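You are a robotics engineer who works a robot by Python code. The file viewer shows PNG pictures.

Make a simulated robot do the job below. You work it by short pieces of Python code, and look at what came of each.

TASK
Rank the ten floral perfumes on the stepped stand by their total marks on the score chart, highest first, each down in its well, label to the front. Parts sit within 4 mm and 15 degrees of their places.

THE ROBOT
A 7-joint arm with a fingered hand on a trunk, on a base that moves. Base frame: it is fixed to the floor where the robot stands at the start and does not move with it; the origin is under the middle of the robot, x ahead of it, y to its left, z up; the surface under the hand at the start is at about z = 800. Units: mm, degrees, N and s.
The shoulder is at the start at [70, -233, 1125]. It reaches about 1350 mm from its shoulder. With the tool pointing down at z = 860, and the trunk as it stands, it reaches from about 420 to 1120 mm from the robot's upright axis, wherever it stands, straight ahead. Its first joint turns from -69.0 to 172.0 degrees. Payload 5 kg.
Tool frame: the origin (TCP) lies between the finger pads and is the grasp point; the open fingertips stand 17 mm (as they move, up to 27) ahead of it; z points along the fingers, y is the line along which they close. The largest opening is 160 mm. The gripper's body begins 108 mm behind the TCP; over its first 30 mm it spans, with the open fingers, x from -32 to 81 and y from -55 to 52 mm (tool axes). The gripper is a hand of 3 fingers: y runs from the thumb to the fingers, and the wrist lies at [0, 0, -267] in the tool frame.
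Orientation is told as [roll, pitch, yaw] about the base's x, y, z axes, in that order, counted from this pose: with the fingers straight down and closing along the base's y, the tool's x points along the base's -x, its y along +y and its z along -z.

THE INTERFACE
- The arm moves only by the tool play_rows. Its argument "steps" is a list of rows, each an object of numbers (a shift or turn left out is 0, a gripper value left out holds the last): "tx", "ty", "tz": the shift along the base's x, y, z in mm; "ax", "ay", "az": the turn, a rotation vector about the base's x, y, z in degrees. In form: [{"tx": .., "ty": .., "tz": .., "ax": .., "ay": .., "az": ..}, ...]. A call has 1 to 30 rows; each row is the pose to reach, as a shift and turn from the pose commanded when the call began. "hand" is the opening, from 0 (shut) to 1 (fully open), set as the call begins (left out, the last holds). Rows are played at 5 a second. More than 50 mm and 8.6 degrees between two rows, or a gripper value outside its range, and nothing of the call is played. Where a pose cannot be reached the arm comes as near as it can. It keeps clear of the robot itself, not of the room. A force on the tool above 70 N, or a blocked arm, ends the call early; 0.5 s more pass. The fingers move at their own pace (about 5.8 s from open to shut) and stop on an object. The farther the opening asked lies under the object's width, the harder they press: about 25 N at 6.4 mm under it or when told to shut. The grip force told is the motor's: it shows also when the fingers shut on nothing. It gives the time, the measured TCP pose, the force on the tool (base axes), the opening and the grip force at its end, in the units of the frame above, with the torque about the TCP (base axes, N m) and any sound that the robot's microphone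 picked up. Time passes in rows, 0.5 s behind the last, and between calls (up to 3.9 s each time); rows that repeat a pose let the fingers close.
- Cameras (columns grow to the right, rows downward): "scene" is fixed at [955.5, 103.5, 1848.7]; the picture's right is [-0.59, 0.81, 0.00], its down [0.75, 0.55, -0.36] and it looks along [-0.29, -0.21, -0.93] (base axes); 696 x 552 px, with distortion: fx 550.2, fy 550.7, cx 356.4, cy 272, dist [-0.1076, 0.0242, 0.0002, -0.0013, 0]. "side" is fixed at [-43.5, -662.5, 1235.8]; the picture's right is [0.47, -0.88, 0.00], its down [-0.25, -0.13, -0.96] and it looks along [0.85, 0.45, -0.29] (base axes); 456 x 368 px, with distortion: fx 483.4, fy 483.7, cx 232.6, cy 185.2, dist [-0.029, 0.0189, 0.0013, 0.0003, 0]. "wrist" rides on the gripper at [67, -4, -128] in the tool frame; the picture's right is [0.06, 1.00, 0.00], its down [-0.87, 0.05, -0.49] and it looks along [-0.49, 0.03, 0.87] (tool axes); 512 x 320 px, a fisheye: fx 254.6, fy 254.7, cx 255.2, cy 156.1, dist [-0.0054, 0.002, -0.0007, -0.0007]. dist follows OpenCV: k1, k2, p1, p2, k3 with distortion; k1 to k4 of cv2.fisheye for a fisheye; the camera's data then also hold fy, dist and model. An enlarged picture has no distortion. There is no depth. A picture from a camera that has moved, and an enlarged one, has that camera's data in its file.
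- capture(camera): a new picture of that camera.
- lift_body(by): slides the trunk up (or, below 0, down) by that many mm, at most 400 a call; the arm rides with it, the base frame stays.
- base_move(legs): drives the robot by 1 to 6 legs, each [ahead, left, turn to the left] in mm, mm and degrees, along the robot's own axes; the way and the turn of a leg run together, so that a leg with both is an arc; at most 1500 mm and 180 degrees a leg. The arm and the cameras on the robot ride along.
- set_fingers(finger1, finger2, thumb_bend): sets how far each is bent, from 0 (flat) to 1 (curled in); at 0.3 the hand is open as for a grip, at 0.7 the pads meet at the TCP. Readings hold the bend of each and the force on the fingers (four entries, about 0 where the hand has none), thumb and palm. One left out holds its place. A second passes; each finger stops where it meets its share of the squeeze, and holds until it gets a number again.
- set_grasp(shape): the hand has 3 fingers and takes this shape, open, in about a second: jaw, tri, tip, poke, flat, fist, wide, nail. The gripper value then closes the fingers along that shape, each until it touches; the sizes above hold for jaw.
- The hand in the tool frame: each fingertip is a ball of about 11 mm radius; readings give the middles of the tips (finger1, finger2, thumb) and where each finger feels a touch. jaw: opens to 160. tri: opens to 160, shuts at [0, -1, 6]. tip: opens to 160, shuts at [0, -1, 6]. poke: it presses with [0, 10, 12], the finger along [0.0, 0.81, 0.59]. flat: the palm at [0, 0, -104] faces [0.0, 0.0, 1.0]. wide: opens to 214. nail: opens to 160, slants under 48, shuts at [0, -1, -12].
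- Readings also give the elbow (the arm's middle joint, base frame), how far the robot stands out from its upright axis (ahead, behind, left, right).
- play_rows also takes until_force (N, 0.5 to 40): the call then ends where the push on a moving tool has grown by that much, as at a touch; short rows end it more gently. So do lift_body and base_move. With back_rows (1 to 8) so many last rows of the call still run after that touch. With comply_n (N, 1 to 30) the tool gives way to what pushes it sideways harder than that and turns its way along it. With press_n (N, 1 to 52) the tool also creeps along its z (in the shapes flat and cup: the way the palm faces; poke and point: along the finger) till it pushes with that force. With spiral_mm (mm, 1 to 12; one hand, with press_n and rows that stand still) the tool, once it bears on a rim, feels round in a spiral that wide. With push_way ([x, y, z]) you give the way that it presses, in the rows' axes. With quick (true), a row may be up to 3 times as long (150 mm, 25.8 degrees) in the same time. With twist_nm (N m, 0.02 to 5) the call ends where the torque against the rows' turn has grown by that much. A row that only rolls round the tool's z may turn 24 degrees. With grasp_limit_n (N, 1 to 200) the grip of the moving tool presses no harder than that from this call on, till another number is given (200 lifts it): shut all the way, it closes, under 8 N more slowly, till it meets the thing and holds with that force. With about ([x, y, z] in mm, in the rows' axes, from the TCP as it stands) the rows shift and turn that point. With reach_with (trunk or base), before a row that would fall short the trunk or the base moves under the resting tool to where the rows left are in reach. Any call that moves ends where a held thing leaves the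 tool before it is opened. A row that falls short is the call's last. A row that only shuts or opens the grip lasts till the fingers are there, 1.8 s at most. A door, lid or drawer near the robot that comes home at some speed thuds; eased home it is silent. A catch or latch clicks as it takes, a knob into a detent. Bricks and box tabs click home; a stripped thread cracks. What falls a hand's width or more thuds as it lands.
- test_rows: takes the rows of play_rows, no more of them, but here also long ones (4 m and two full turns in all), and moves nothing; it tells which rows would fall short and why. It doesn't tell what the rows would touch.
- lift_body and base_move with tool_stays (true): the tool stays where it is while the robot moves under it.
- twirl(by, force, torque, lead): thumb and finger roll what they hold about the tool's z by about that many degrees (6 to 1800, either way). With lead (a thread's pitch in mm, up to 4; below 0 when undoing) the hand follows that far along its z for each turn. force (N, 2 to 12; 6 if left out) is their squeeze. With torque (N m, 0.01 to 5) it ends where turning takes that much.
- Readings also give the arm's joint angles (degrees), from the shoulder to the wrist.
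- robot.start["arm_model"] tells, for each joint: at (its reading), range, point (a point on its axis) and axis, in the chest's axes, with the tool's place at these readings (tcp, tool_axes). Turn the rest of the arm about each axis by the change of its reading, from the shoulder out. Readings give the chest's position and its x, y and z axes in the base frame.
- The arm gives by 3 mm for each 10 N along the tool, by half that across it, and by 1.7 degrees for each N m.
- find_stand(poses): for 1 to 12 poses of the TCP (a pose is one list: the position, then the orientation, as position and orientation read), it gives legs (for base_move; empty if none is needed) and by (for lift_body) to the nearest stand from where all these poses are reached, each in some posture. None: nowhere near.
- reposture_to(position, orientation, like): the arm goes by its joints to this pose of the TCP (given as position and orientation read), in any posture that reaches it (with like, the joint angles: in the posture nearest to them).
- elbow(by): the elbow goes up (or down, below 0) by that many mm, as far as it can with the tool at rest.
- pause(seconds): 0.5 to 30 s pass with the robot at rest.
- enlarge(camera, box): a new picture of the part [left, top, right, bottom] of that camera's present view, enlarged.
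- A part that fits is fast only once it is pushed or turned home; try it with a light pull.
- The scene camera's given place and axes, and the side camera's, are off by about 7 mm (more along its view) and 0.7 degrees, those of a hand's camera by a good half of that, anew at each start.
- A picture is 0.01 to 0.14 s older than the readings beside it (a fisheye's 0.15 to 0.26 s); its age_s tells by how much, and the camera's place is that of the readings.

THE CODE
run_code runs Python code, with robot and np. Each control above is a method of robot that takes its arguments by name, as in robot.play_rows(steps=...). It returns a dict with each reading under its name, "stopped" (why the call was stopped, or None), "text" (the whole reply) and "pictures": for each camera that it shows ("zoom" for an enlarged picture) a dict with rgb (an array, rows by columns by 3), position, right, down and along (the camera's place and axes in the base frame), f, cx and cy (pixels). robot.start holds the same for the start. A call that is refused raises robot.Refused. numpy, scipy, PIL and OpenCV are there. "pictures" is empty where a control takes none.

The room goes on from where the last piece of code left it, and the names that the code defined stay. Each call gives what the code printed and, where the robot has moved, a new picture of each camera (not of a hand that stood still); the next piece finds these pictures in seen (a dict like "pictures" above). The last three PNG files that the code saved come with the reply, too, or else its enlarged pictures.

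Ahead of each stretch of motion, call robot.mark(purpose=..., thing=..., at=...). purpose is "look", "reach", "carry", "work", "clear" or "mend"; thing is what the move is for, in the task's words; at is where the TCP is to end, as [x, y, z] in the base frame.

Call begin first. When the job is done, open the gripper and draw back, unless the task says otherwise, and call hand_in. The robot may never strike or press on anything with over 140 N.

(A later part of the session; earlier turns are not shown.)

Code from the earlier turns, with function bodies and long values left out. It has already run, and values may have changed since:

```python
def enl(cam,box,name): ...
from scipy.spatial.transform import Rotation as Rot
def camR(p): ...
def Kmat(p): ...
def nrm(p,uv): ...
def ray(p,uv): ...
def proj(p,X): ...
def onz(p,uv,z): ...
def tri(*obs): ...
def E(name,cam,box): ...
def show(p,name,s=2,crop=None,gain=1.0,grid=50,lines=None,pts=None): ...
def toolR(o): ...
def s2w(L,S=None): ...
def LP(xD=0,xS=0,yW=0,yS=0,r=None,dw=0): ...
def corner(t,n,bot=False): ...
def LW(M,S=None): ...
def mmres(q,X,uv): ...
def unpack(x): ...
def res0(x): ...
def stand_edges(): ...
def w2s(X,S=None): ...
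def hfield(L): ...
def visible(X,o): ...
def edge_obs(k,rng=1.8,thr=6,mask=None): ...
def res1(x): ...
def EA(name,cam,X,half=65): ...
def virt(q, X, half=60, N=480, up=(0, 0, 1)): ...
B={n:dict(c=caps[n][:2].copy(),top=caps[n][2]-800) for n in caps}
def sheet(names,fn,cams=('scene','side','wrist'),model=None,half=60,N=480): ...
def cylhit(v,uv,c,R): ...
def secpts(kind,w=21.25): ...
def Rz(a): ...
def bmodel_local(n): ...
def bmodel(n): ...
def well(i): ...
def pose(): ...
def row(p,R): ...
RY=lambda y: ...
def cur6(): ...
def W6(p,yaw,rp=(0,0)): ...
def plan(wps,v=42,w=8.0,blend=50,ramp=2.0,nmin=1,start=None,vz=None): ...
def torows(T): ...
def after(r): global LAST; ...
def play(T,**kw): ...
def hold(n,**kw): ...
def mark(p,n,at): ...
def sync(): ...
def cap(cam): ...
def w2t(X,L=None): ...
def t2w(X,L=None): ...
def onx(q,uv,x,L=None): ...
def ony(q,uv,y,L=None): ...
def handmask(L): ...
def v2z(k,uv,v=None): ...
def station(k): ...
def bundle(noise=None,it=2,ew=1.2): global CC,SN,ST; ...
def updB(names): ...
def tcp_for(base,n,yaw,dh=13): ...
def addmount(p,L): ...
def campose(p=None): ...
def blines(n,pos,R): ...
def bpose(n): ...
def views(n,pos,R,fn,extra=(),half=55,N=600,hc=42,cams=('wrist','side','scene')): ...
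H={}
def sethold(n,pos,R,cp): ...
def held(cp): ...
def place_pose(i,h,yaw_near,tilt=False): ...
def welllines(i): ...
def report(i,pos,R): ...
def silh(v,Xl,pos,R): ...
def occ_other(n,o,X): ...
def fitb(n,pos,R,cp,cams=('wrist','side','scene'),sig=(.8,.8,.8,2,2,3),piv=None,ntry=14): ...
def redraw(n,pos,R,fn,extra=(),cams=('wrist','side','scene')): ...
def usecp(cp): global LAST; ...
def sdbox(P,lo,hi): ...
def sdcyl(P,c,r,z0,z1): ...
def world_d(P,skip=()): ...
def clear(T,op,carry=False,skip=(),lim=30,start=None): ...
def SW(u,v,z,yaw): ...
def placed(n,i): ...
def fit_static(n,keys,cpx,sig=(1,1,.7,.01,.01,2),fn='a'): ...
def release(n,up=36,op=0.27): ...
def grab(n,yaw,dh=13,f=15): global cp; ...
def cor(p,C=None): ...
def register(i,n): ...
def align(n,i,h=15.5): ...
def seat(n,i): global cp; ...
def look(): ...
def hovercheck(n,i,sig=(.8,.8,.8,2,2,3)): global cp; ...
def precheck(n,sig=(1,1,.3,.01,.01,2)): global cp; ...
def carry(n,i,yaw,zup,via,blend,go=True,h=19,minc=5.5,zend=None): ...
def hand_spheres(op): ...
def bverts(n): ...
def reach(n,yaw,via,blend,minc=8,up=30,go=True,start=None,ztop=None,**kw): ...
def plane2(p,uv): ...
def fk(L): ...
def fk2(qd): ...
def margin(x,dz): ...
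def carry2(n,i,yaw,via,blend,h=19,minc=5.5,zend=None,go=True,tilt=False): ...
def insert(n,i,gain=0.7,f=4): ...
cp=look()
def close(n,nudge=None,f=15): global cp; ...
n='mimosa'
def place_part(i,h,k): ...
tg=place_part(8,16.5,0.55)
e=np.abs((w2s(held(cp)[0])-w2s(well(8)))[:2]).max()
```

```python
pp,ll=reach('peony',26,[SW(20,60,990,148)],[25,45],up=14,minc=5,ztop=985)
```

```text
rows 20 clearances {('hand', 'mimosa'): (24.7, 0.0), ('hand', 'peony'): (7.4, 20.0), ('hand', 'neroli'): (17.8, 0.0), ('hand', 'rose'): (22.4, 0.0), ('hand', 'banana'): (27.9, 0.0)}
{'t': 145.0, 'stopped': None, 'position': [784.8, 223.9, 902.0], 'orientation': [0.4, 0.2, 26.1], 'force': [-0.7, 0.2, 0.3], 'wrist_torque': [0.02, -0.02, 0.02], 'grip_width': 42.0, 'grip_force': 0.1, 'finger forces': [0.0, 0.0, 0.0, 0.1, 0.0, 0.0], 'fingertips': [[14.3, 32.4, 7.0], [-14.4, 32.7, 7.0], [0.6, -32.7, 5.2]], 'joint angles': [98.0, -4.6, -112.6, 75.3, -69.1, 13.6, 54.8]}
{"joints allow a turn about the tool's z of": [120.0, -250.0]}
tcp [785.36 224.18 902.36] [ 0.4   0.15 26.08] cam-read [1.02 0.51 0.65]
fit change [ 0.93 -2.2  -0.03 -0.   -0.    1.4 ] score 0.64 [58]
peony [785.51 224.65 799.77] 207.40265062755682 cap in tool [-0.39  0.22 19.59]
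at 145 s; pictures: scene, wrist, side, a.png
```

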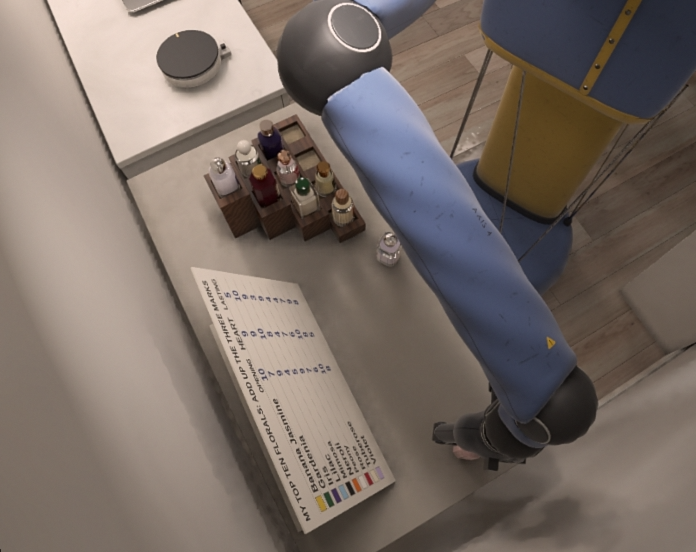

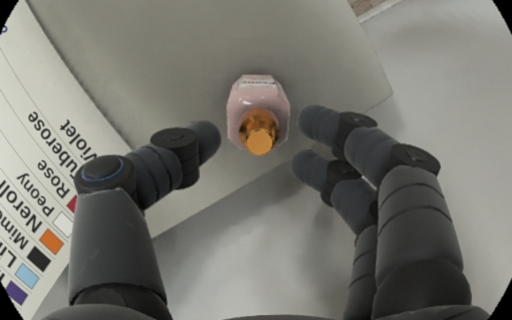

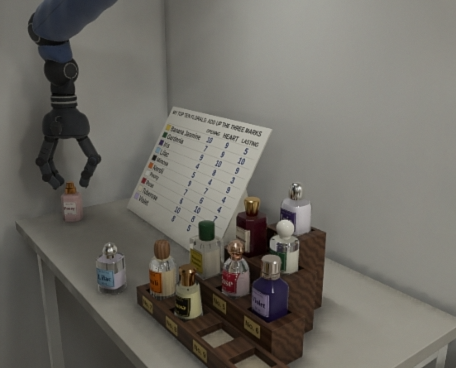

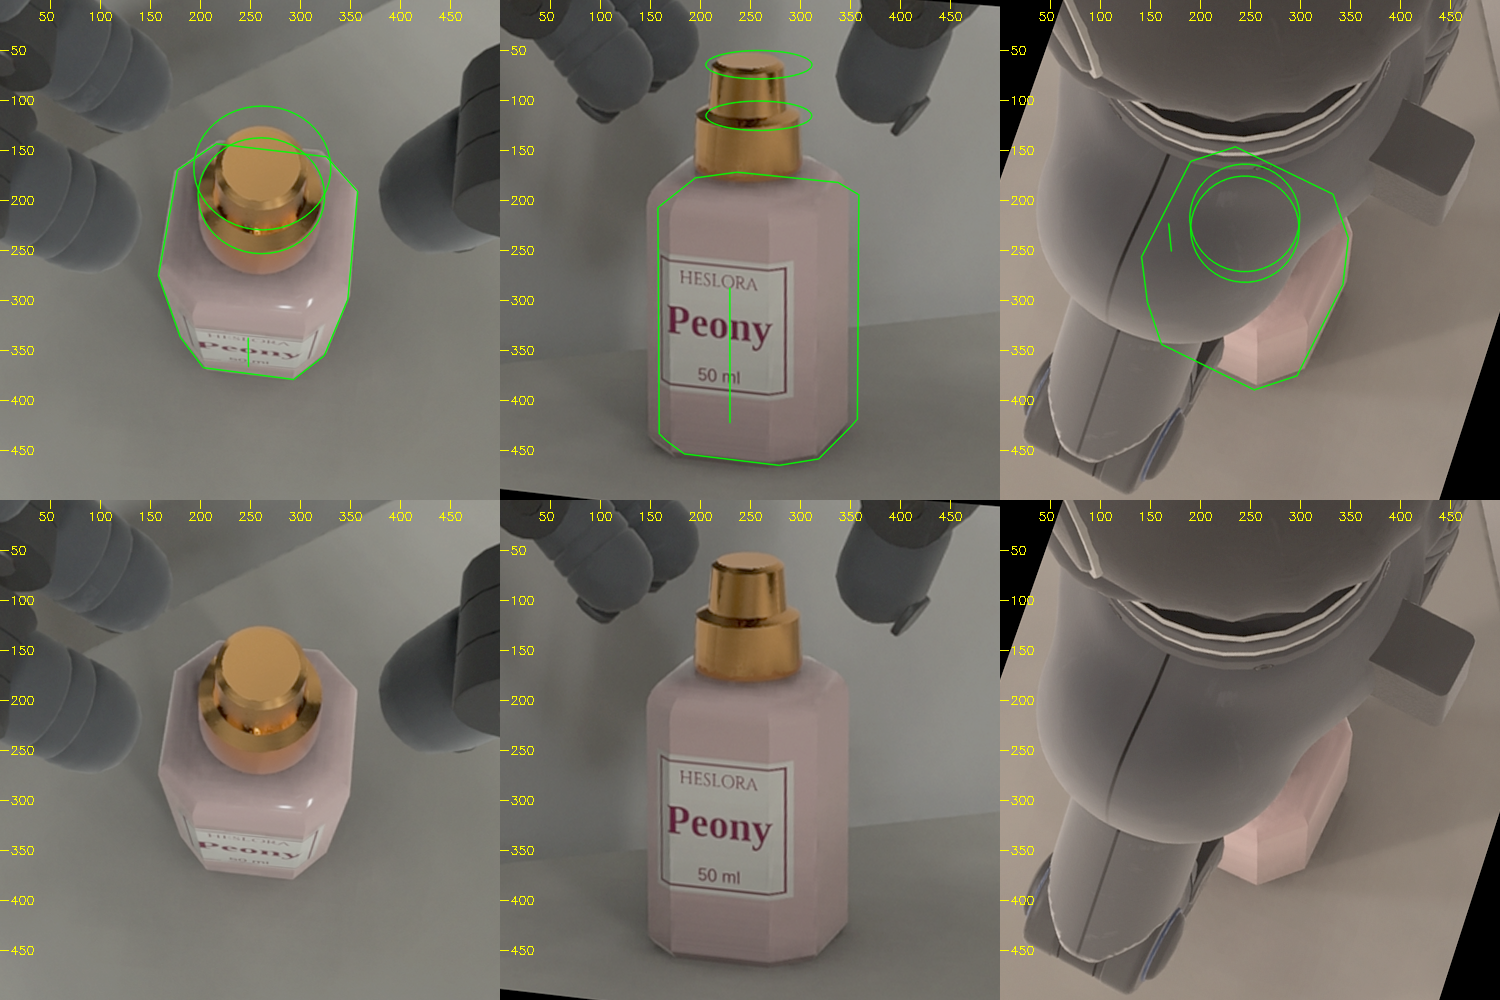

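```python
n='peony'; B[n].update(c=np.array([785.2,225.2]),lab=207)
grab(n,26.5,dh=17)
views(n,*held(cp),'b',N=500)
T=carry(n,9,-25,1030,[SW(10,200,1045,-20)],[70,60,50],go=False,zend=1035)
```

```text
{'t': 145.9, 'stopped': None, 'position': [785.4, 221.2, 884.2], 'orientation': [-0.1, 0.3, 26.6], 'force': [0.4, -0.6, -0.2], 'wrist_torque': [-0.01, 0.0, -0.05], 'grip_width': 42.0, 'grip_force': 0.0, 'finger forces': [0.0, 0.0, 0.0, 0.0, 0.0, 0.0], 'fingertips': [[14.3, 32.4, 7.0], [-14.4, 32.7, 7.0], [0.6, -32.7, 5.2]], 'joint angles': [96.9, -5.0, -113.4, 74.5, -68.7, 12.7, 53.9]}
{"joints allow a turn about the tool's z of": [120.0, -250.0]}
{'t': 148.3, 'stopped': None, 'position': [786.3, 223.3, 887.1], 'orientation': [0.3, 0.1, 26.5], 'force': [-0.2, -0.7, 5.0], 'wrist_torque': [0.09, 0.07, -0.03], 'grip_width': 17.9, 'grip_force': 14.6, 'finger forces': [7.8, 7.3, 0.1, 0.0, 9.7, 0.0], 'fingertips': [[15.4, 14.6, 3.6], [-14.5, 16.7, 4.2], [-0.2, -18.4, 3.7]], 'joint angles': [97.0, -4.9, -113.3, 74.5, -68.6, 12.8, 53.9]}
{'mean force': [-0.02, 0.09, 2.43], 'touch': [[9.9, 11.0, 11.3], [-10.8, 12.2, 9.4], [-0.8, -9.2, 5.5]], "joints allow a turn about the tool's z of": [120.0, -250.0]}
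tcp [786.9  222.67 886.86] [ 0.18  0.14 26.52] cam-read [ 1.09 -1.15 -0.43]
in hand [ 0.18  2.74 87.07] label -0.47777148823710763 axis [0.002, 0.003, -1.0]
rows 24 clearances {('hand', 'violet'): (27.1, 24.0), ('hand', 'rose'): (17.4, 24.0), ('bottle', 'stand'): (6.5, 24.0), ('bottle', 'violet'): (19.9, 22.5), ('bottle', 'rose'): (24.5, 20.75)}
every row is in reach
at 148 s; pictures: scene, wrist, side, b.png
```

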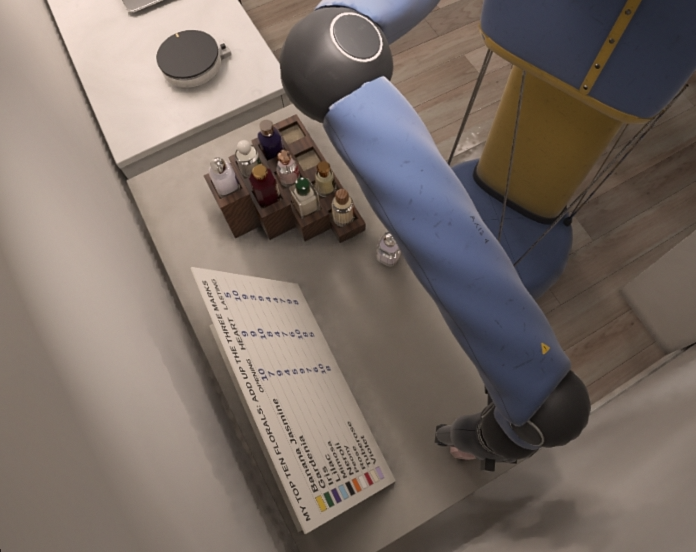

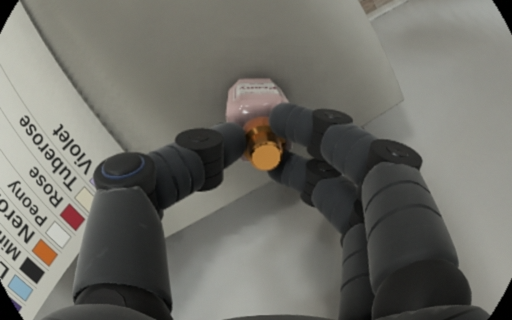

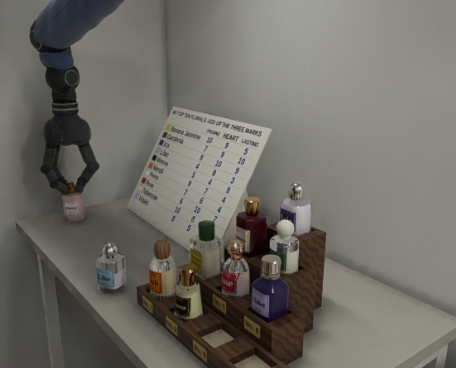

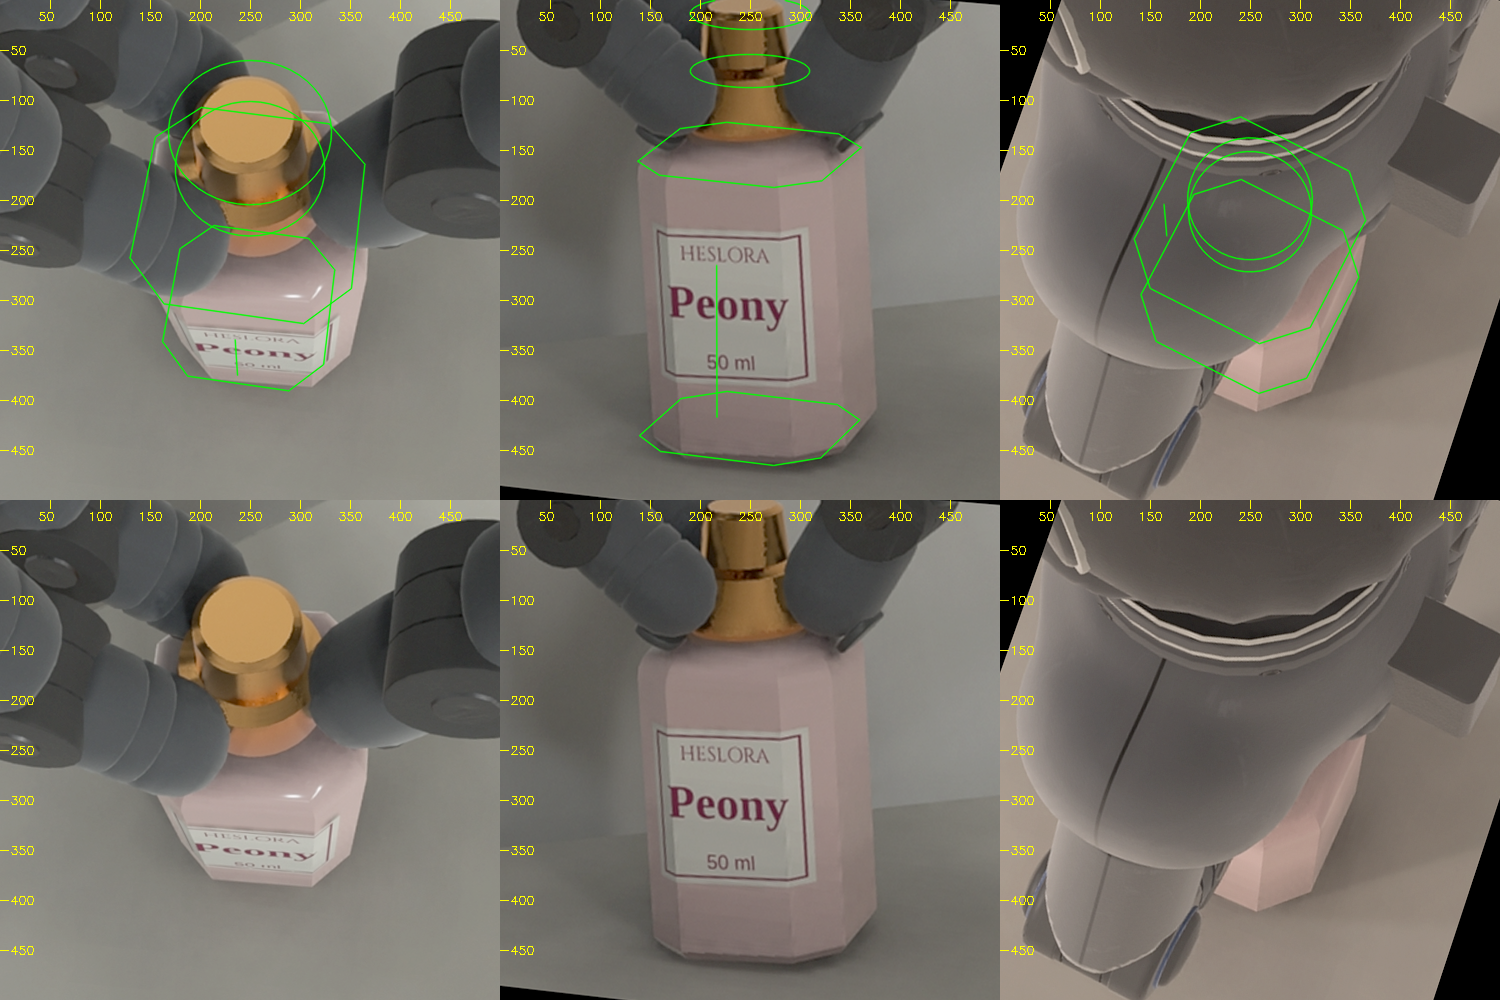

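```python
H['p']=np.array([0,-1.8,87.0]); H['R']=Rot.from_rotvec([np.radians(3.2),0,0]).as_matrix()@H['R']
mark('carry',n,place_pose(9,1,-25))
e=cur6(); e[2]+=16
play(plan([e],v=6,ramp=1.5))
cp=look(); views(n,*held(cp),'b',N=500); p,R=fitb(n,*held(cp),cp,sig=(1.2,1.2,1.2,2.5,2.5,3)); redraw(n,p,R,'b'); sethold(n,p,R,cp)
```

```text
{'t': 149.6, 'stopped': None, 'position': [785.5, 223.3, 900.5], 'orientation': [0.0, 0.1, 26.6], 'force': [0.4, 0.3, -1.6], 'wrist_torque': [0.02, -0.01, 0.0], 'grip_width': 17.1, 'grip_force': 14.9, 'finger forces': [4.5, 5.1, 0.0, 0.1, 8.4, 0.1], 'fingertips': [[14.9, 16.2, 4.9], [-14.2, 17.3, 5.0], [-0.2, -17.0, 3.5]], 'joint angles': [97.9, -4.8, -112.6, 75.0, -69.5, 13.2, 54.1]}
{'touch': [[9.0, 10.0, 6.0], [-10.8, 10.6, 6.4], [-2.0, -8.5, 6.1]], "joints allow a turn about the tool's z of": [120.0, -250.0]}
tcp [785.96 223.33 900.82] [ 0.    0.08 26.6 ] cam-read [0.84 0.06 0.57]
fit change [-1.29 -0.1   1.32 -0.44 -1.22  3.13] score 0.44 [56, 151, 24]
in hand [-0.4  -2.63 85.58] label -3.623459863571018 axis [0.022, 0.075, -0.997]
at 150 s; pictures: scene, wrist, side, b.png
```

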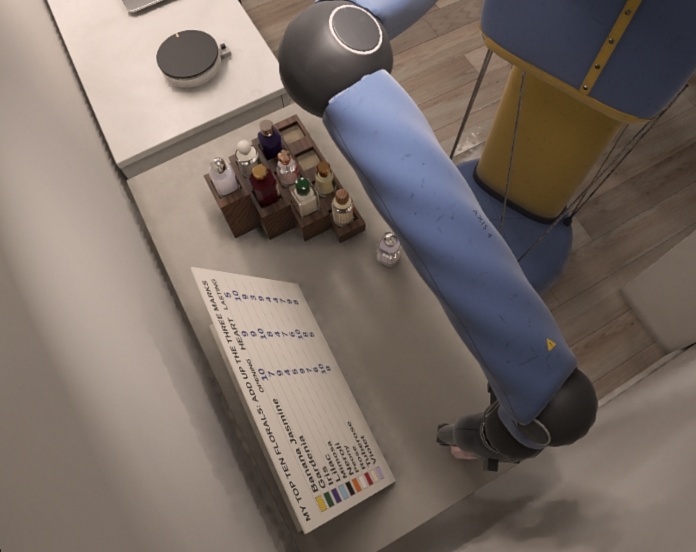

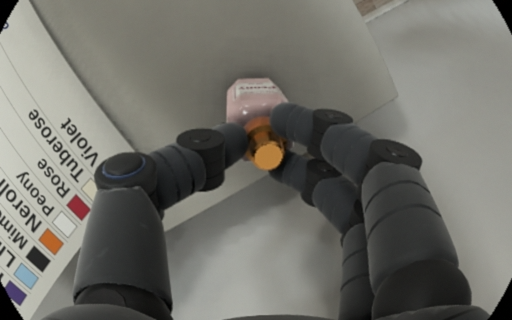

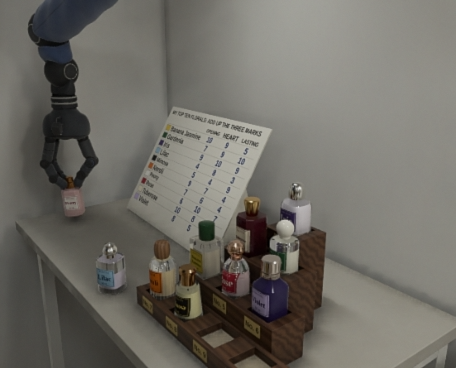

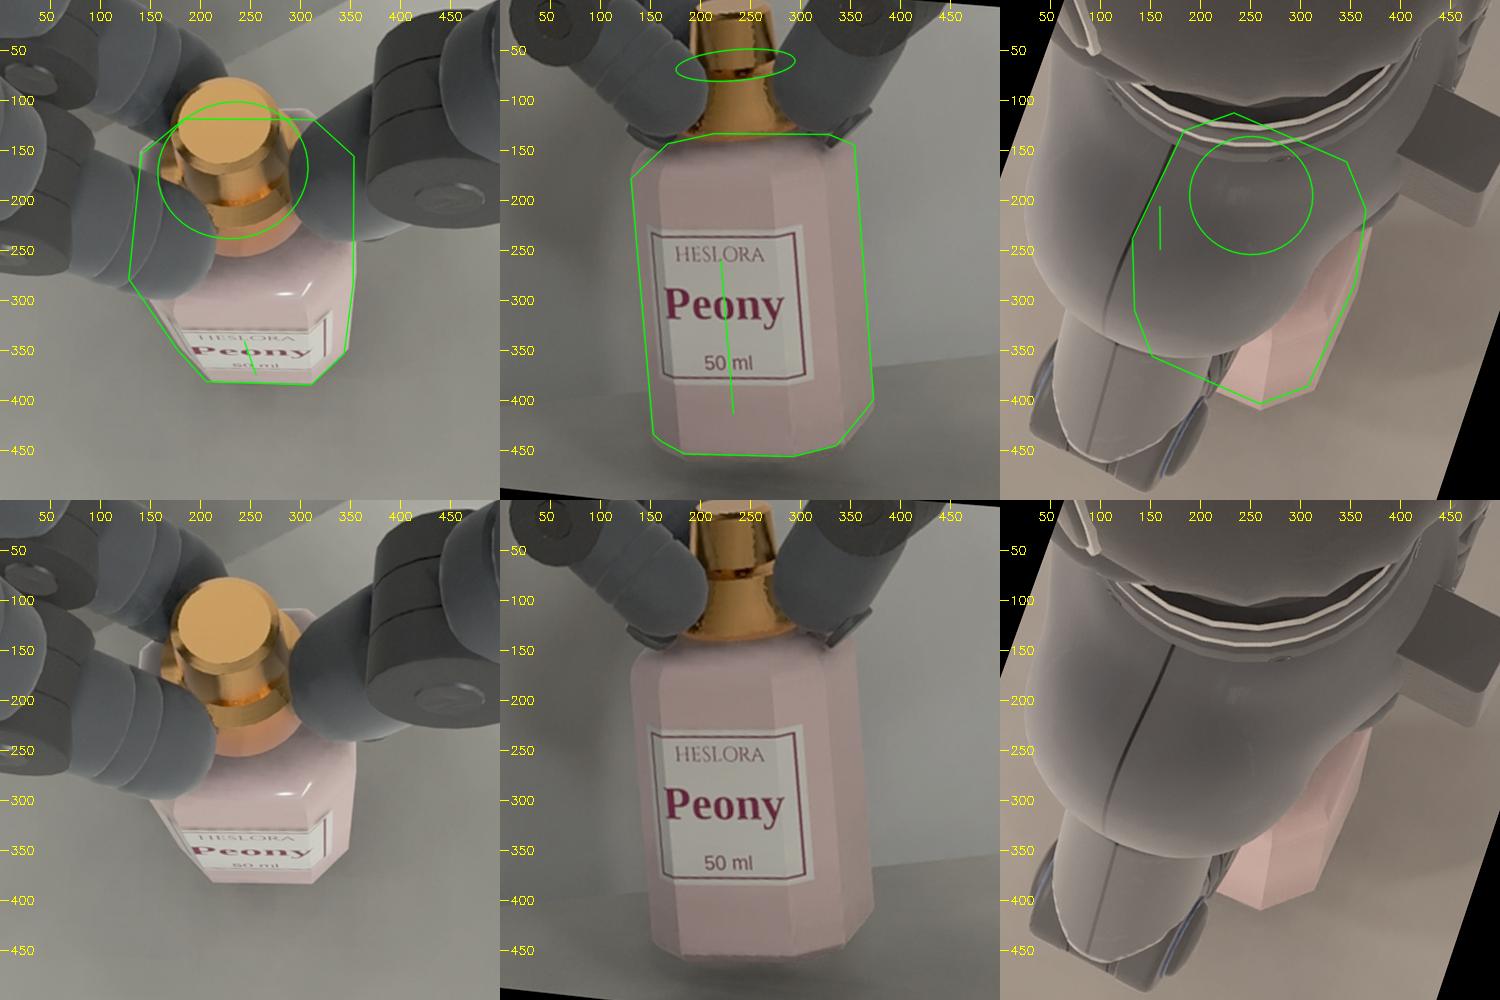

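```python
H['p'][2]=86.3
c0=cur6()
carry2(n,9,-25,[W6(np.r_[c0[:2],1025],c0[5]),SW(15,200,1042,-22)],[70,60,50],zend=1035,h=22,tilt=True)
```

```text
rows 23 clearances {('hand', 'violet'): (26.7, 23.0), ('hand', 'rose'): (17.4, 23.0), ('bottle', 'stand'): (9.6, 23.0), ('bottle', 'violet'): (19.9, 23.0), ('bottle', 'rose'): (24.6, 19.75)}
every row is in reach
{'t': 155.4, 'stopped': None, 'position': [477.8, -372.8, 927.3], 'orientation': [4.0, 1.1, -28.6], 'force': [-0.7, 0.6, -1.7], 'wrist_torque': [-0.01, 0.01, 0.0], 'grip_width': 16.4, 'grip_force': 15.2, 'finger forces': [4.5, 6.4, 0.0, 0.0, 9.5, 0.0], 'fingertips': [[14.9, 16.2, 4.9], [-14.2, 17.3, 5.0], [0.2, -16.5, 3.6]], 'joint angles': [113.7, 70.5, -126.4, 138.6, -71.1, -4.5, 93.1]}
{'touch': [[9.5, 10.6, 6.8], [-10.3, 11.1, 5.7], [-1.8, -6.7, 5.8]], "joints allow a turn about the tool's z of": [80.0, -260.0]}
tcp [ 477.61 -372.03  927.35] [  4.02   1.14 -28.53] cam-read [-0.34  1.4   0.09]
register 59 [-0.58 -0.34 -0.66 -0.03  0.18 -0.08]
fit change [ 0.04  0.04 -1.77 -0.05 -1.55  1.9 ] score 0.61 [58, 145, 89]
in hand [-2.46 -1.64 88.08] label -5.612803966498709 axis [0.046, 0.062, -0.997]
bottom vs well (back,left,up) [ 0.97 -0.45 21.5 ] yaw err 1.8891510312487867 tilt [-1.44 -0.24]
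at 155 s; pictures: scene, wrist, side, a.png
```

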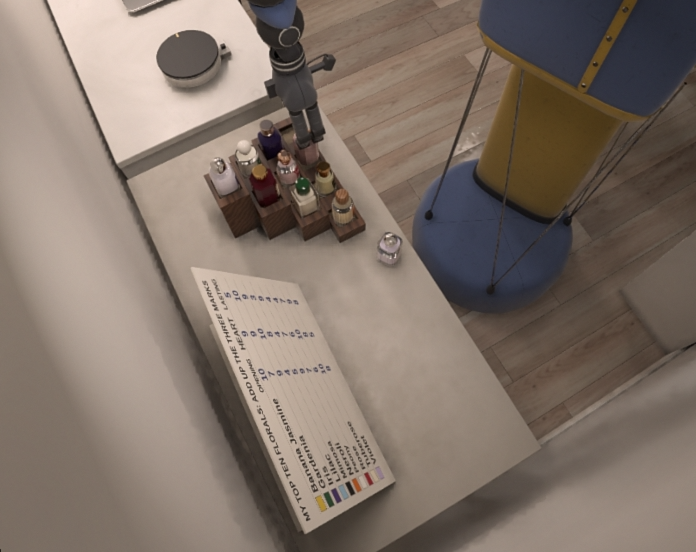

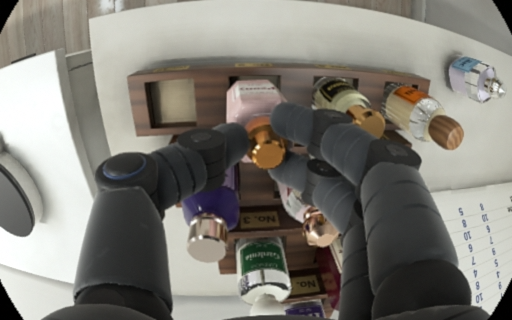

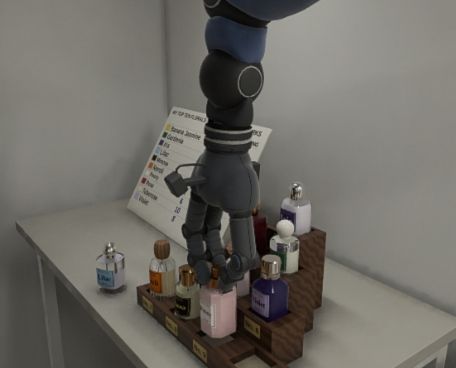

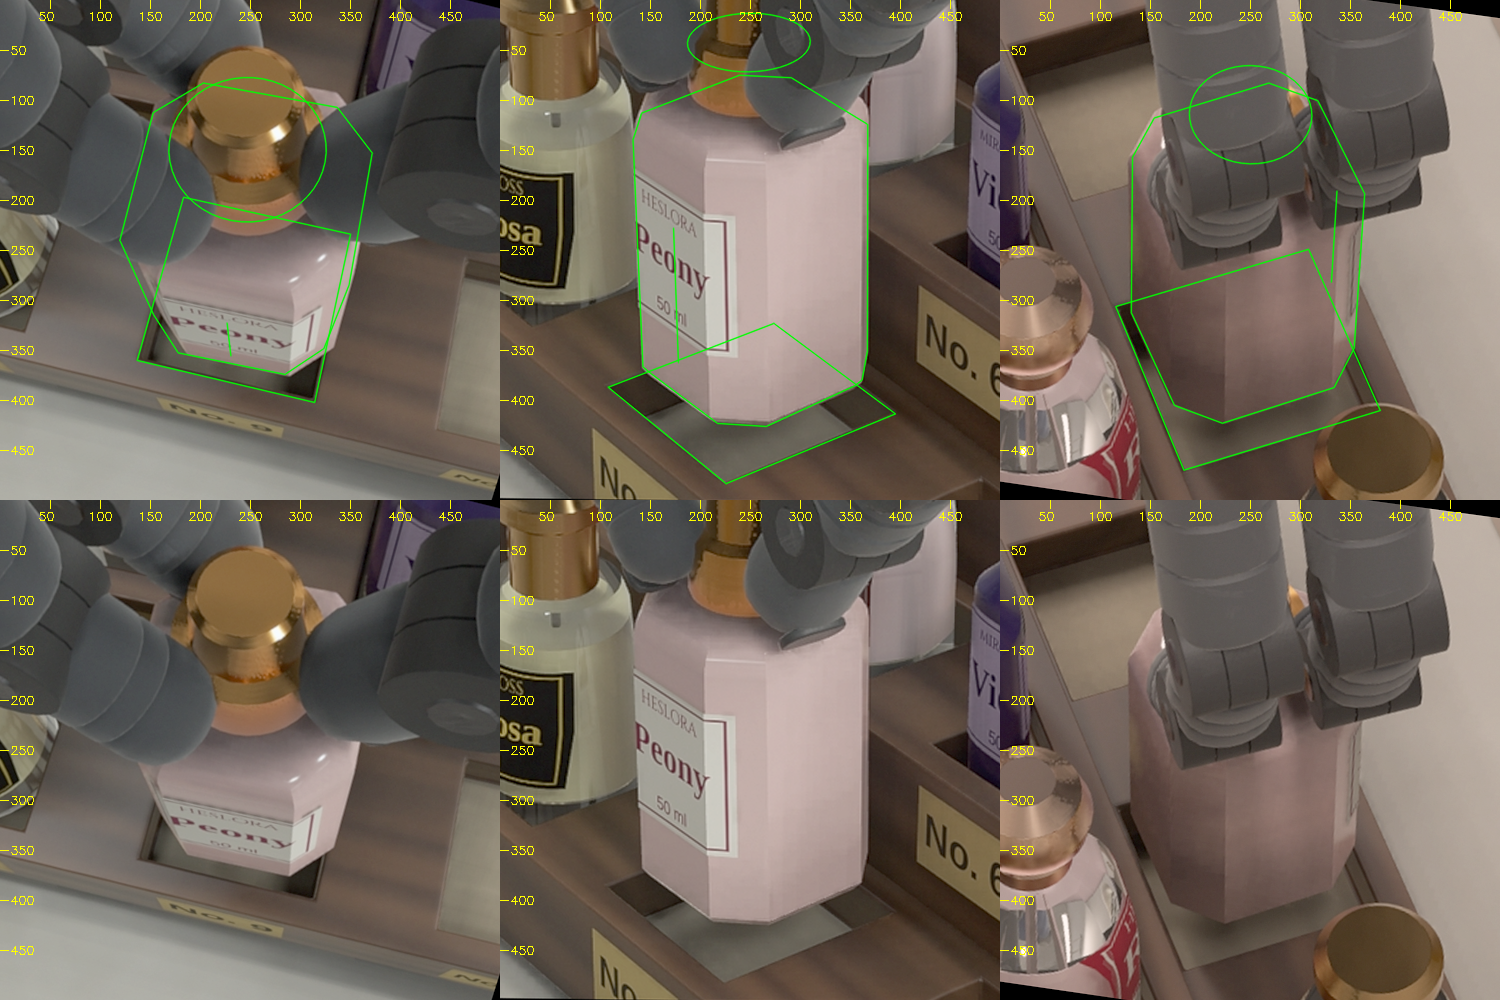

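```python
x=place_pose(9,1,-25,True); b=clear(x[None],36,skip=(n,),start=x); assert min(v[0] for v in b.values())>5
e=align(n,9,h=16)
if e<2.0: seat(n,9)
```

```text
rows 1 clearances {('hand', 'stand'): (26.5, 0.0), ('hand', 'mimosa'): (17.0, 0.0), ('hand', 'violet'): (28.7, 1.0), ('hand', 'rose'): (7.0, 1.0)}
{'t': 156.5, 'stopped': None, 'position': [477.5, -372.9, 920.1], 'orientation': [3.8, 2.4, -30.4], 'force': [-0.8, 0.2, -1.9], 'wrist_torque': [-0.01, 0.01, -0.01], 'grip_width': 15.1, 'grip_force': 15.2, 'finger forces': [4.4, 6.5, 0.1, 0.1, 9.5, 0.1], 'fingertips': [[15.2, 15.9, 7.0], [-14.2, 17.3, 5.0], [0.2, -16.5, 3.6]], 'joint angles': [112.9, 70.4, -126.4, 137.8, -70.7, -3.9, 94.5]}
{'touch': [[9.8, 11.6, 7.3], [-9.7, 10.9, 6.2], [-2.6, -7.8, 5.9]], "joints allow a turn about the tool's z of": [70.0, -260.0]}
tcp [ 477.31 -371.74  920.51] [  3.81   2.41 -30.44] cam-read [-0.35  2.1   0.75]
register 58 [-0.58  0.44 -0.51  0.06  0.11  0.15]
fit change [ 0.31 -0.26  0.06 -2.11 -0.74  0.13] score 0.6 [53, 146, 79]
in hand [-5.32 -3.78 87.69] label -5.872656294451994 axis [0.076, 0.087, -0.993]
bottom vs well (back,left,up) [ 2.41 -2.57 15.43] yaw err 0.27090866299852223 tilt [-1.85  1.54]
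at 156 s; pictures: scene, wrist, side, a.png
```

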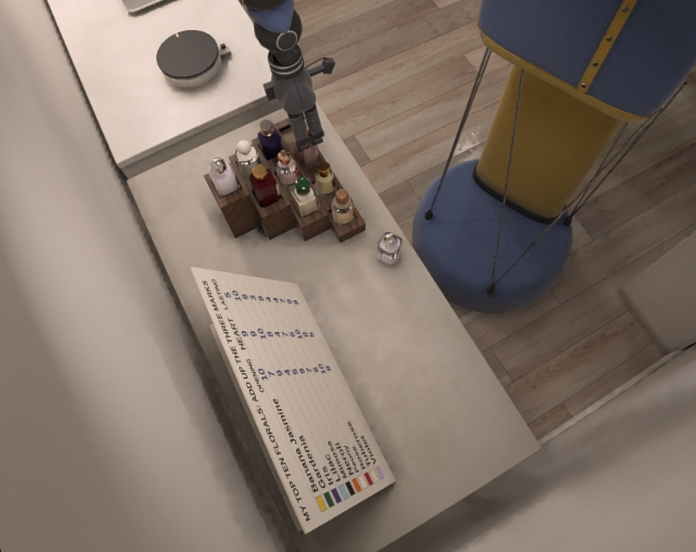

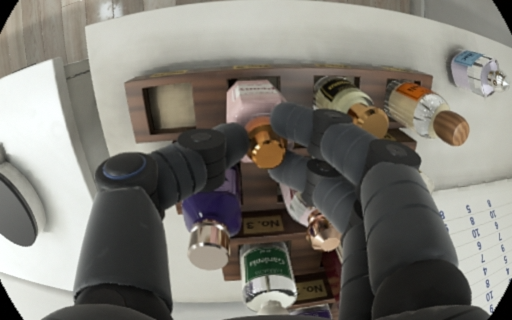

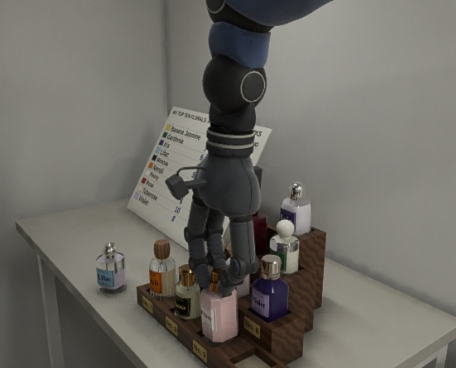

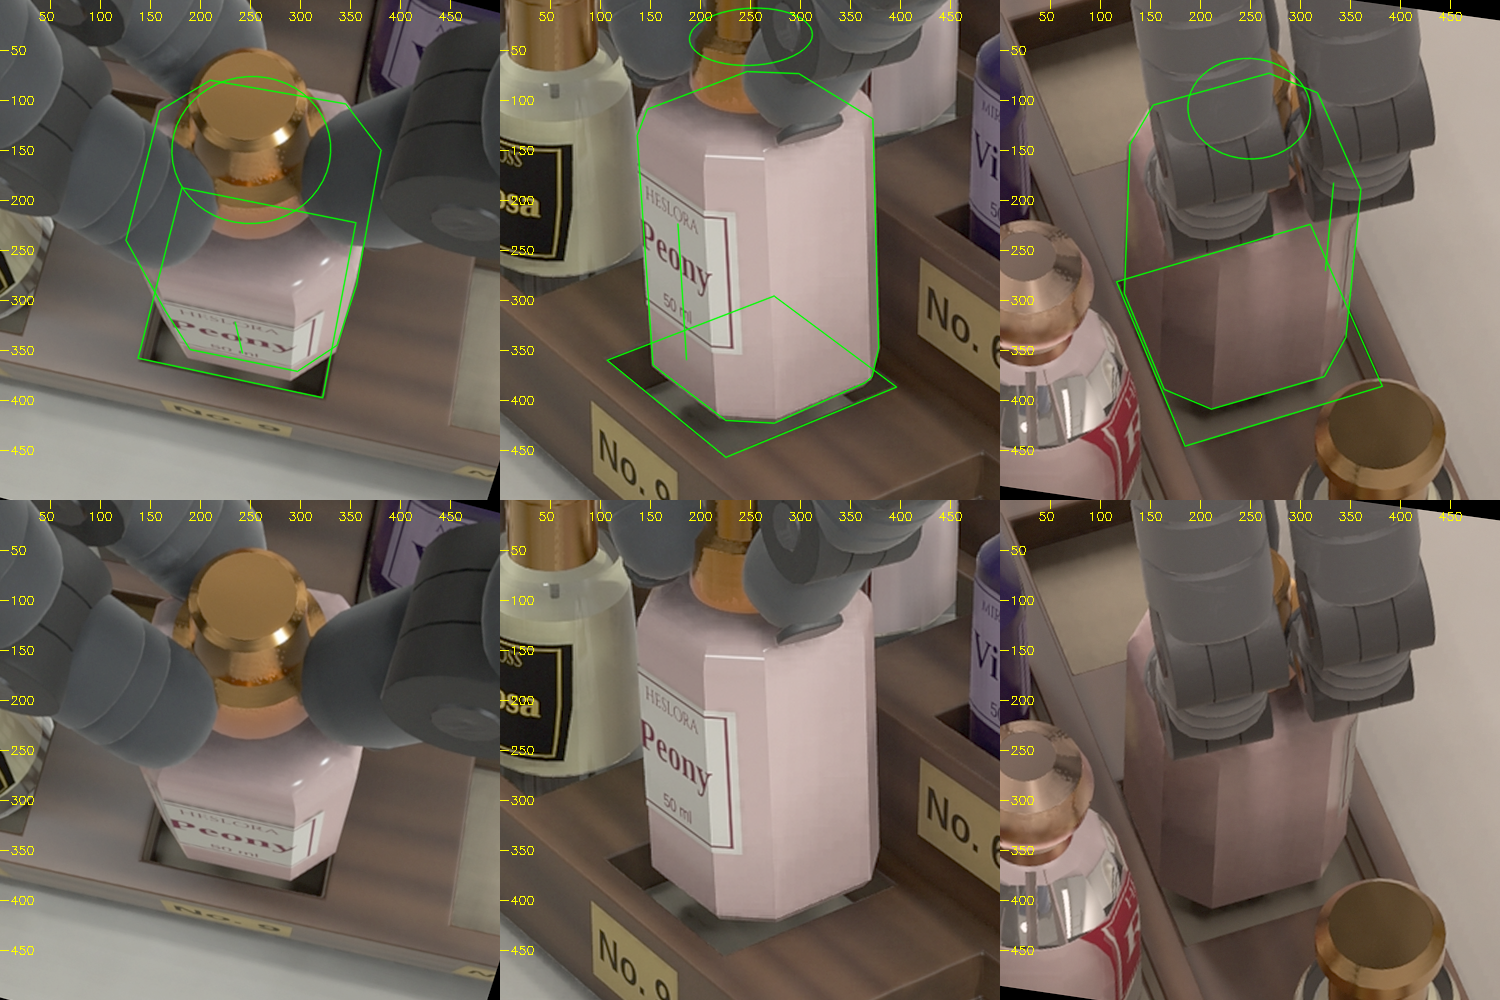

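```python
hovercheck(n,9,sig=(.7,.7,.7,1.3,1.3,1.5))
```

```text
tcp [ 477.   -371.76  921.51] [  3.65   2.35 -30.41] cam-read [ 0.14  0.96 -0.66]
register 55 [-0.59  0.44 -0.51  0.07  0.12  0.16]
fit change [-0.12  0.31 -0.11 -0.16 -0.21 -0.06] score 0.65 [54, 145, 78]
in hand [-5.45 -3.63 87.79] label -5.831161857357572 axis [0.08, 0.088, -0.993]
bottom vs well (back,left,up) [ 2.57 -2.48 15.35] yaw err 0.2197833695420286 tilt [-2.12  1.61]
at 156 s; pictures: a.png
```

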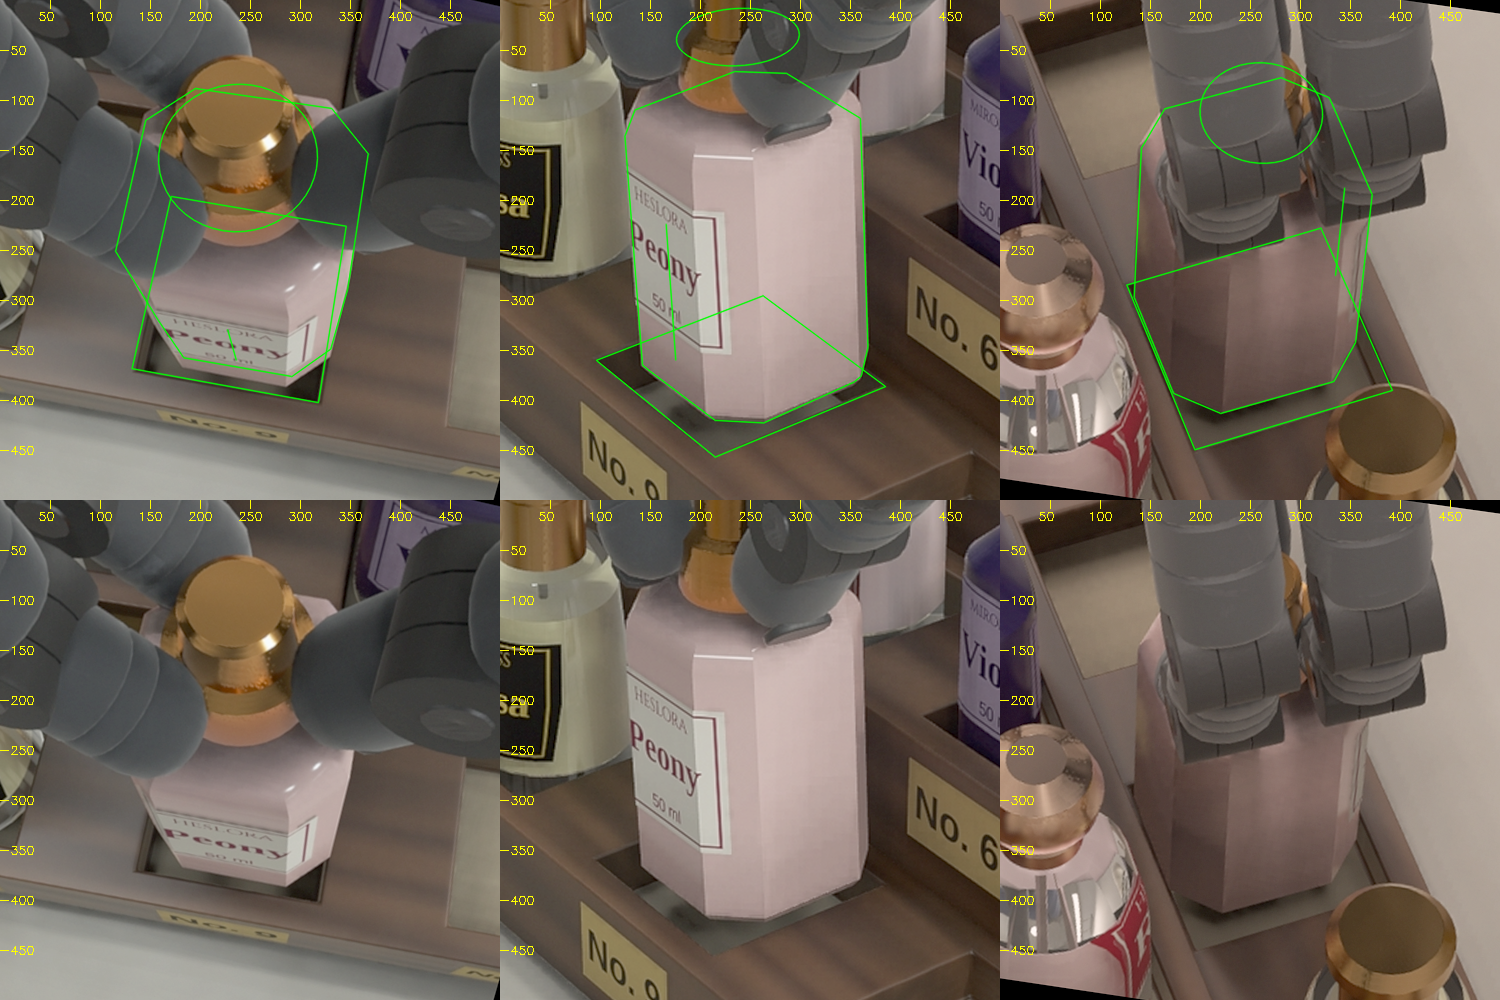

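```python
c0=cur6(); d=well(9)-held(cp)[0]; a=c0.copy(); a[:2]+=0.8*d[:2]
play(np.array([(c0+a)/2,a])); hovercheck(n,9,sig=(.7,.7,.7,1.5,1.5,1.5))
e=np.abs((w2s(held(cp)[0])-w2s(well(9)))[:2]).max()
if e<1.7: seat(n,9)
```

```text
{'t': 157.1, 'stopped': None, 'position': [477.4, -368.2, 922.0], 'orientation': [3.8, 2.4, -30.4], 'force': [-0.8, 0.4, -2.3], 'wrist_torque': [-0.01, 0.0, 0.02], 'grip_width': 14.8, 'grip_force': 15.2, 'finger forces': [4.6, 6.5, 0.0, 0.0, 9.6, 0.1], 'fingertips': [[15.2, 15.9, 7.0], [-14.2, 17.3, 5.0], [0.2, -16.5, 3.6]], 'joint angles': [112.8, 70.0, -126.3, 137.9, -70.6, -4.0, 94.8]}
{'touch': [[9.4, 10.4, 7.3], [-9.7, 11.1, 5.6], [-1.3, -6.3, 6.2]], "joints allow a turn about the tool's z of": [70.0, -260.0]}
tcp [ 478.06 -368.3   921.47] [  3.85   2.34 -30.43] cam-read [ 1.2  -0.18 -0.96]
register 68 [-0.58 -0.3  -0.63 -0.07  0.17 -0.01]
fit change [ 0.33 -0.17  0.08 -0.45  0.27  0.57] score 0.67 [54, 145, 80]
in hand [-5.83 -4.33 87.63] label -6.4153698069403005 axis [0.08, 0.096, -0.992]
bottom vs well (back,left,up) [ 2.12 -0.32 15.24] yaw err 0.6584919438987527 tilt [-2.08  2.02]
at 157 s; pictures: scene, wrist, side, a.png
```

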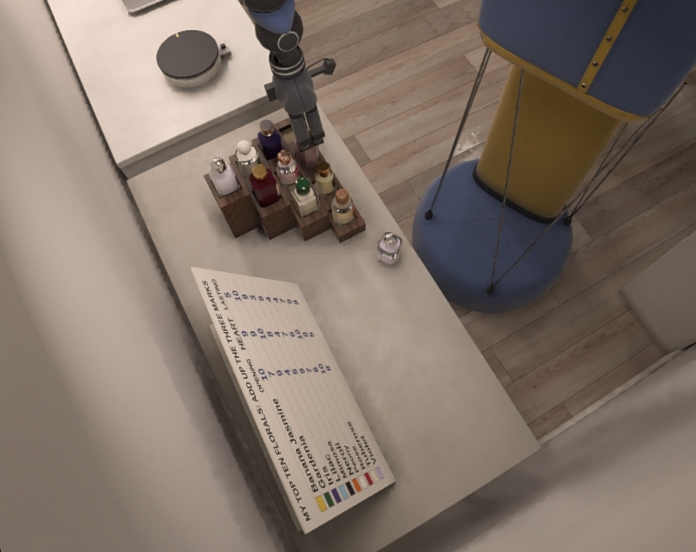

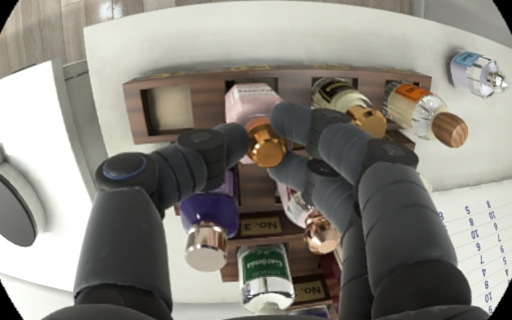

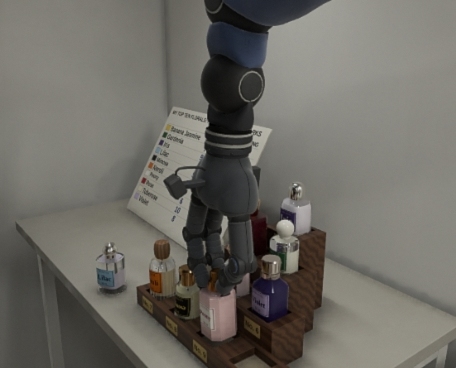

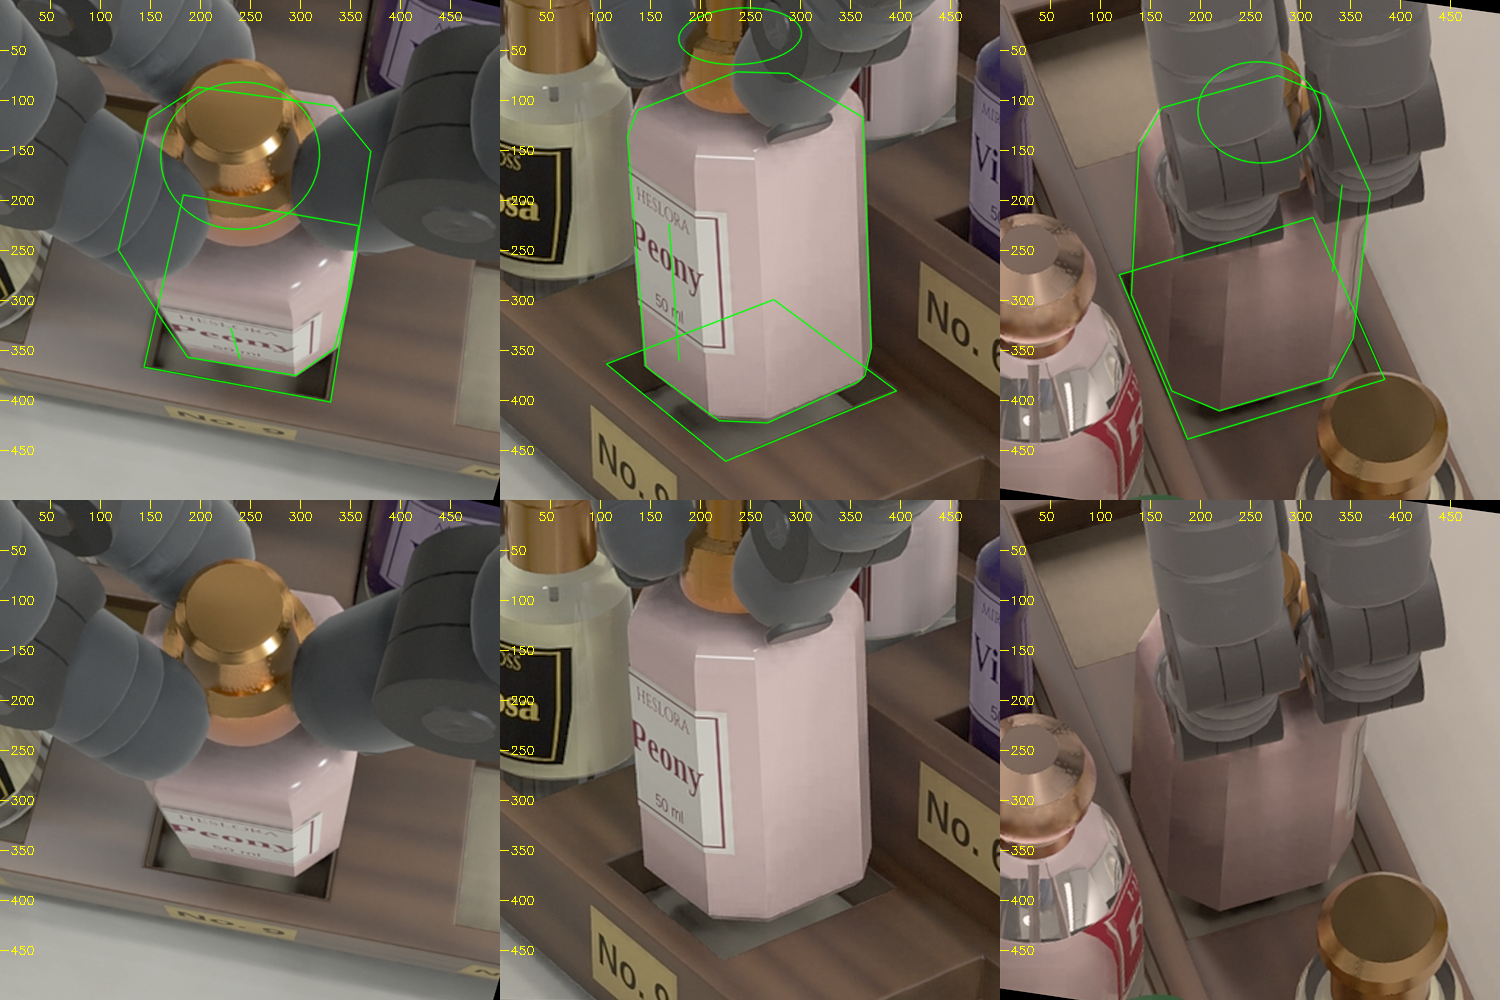

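```python
r=insert(n,9,gain=0.9); cp=look(); views(n,*held(cp),'b',extra=welllines(9),hc=40,half=62,N=500); report(9,*held(cp))
x=cur6(); b=clear(x[None],40,skip=(n,),start=x)
```

```text
{'t': 159.0, 'stopped': "stopped in row 7: the force on the tool changed by as much as was asked; the commanded pose now lies on the row's line, as far along as the tool got", 'position': [476.5, -368.4, 907.4], 'orientation': [3.8, 2.4, -30.4], 'force': [-0.5, -0.9, -0.1], 'wrist_torque': [-0.03, 0.01, -0.02], 'grip_width': 14.4, 'grip_force': 15.3, 'finger forces': [4.8, 6.7, 0.1, 0.0, 11.4, 0.1], 'fingertips': [[15.4, 14.7, 6.2], [-14.2, 17.3, 5.0], [-0.1, -16.1, 4.0]], 'joint angles': [110.9, 69.8, -126.5, 137.5, -69.5, -5.6, 94.4]}
{'touch': [[9.0, 9.7, 6.8], [-9.7, 11.3, 6.1], [-2.0, -8.4, 5.6]], "joints allow a turn about the tool's z of": [70.0, -260.0], 'stopped in row 7': "the force on the tool changed by as much as was asked; the commanded pose now lies on the row's line, as far along as the tool got"}
bottom above floor 1.3295245252662653
tcp [ 476.93 -367.92  907.39] [  3.84   2.36 -30.4 ] cam-read [ 0.78  0.87 -0.02]
bottom vs well (back,left,up) [1.18 0.57 1.32] yaw err 0.8018061101706735 tilt [-2.08  1.91]
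rows 1 clearances {('hand', 'stand'): (27.8, 1.0), ('hand', 'mimosa'): (14.2, 1.0), ('hand', 'rose'): (9.7, 1.0)}
at 159 s; pictures: scene, wrist, side, b.png
```

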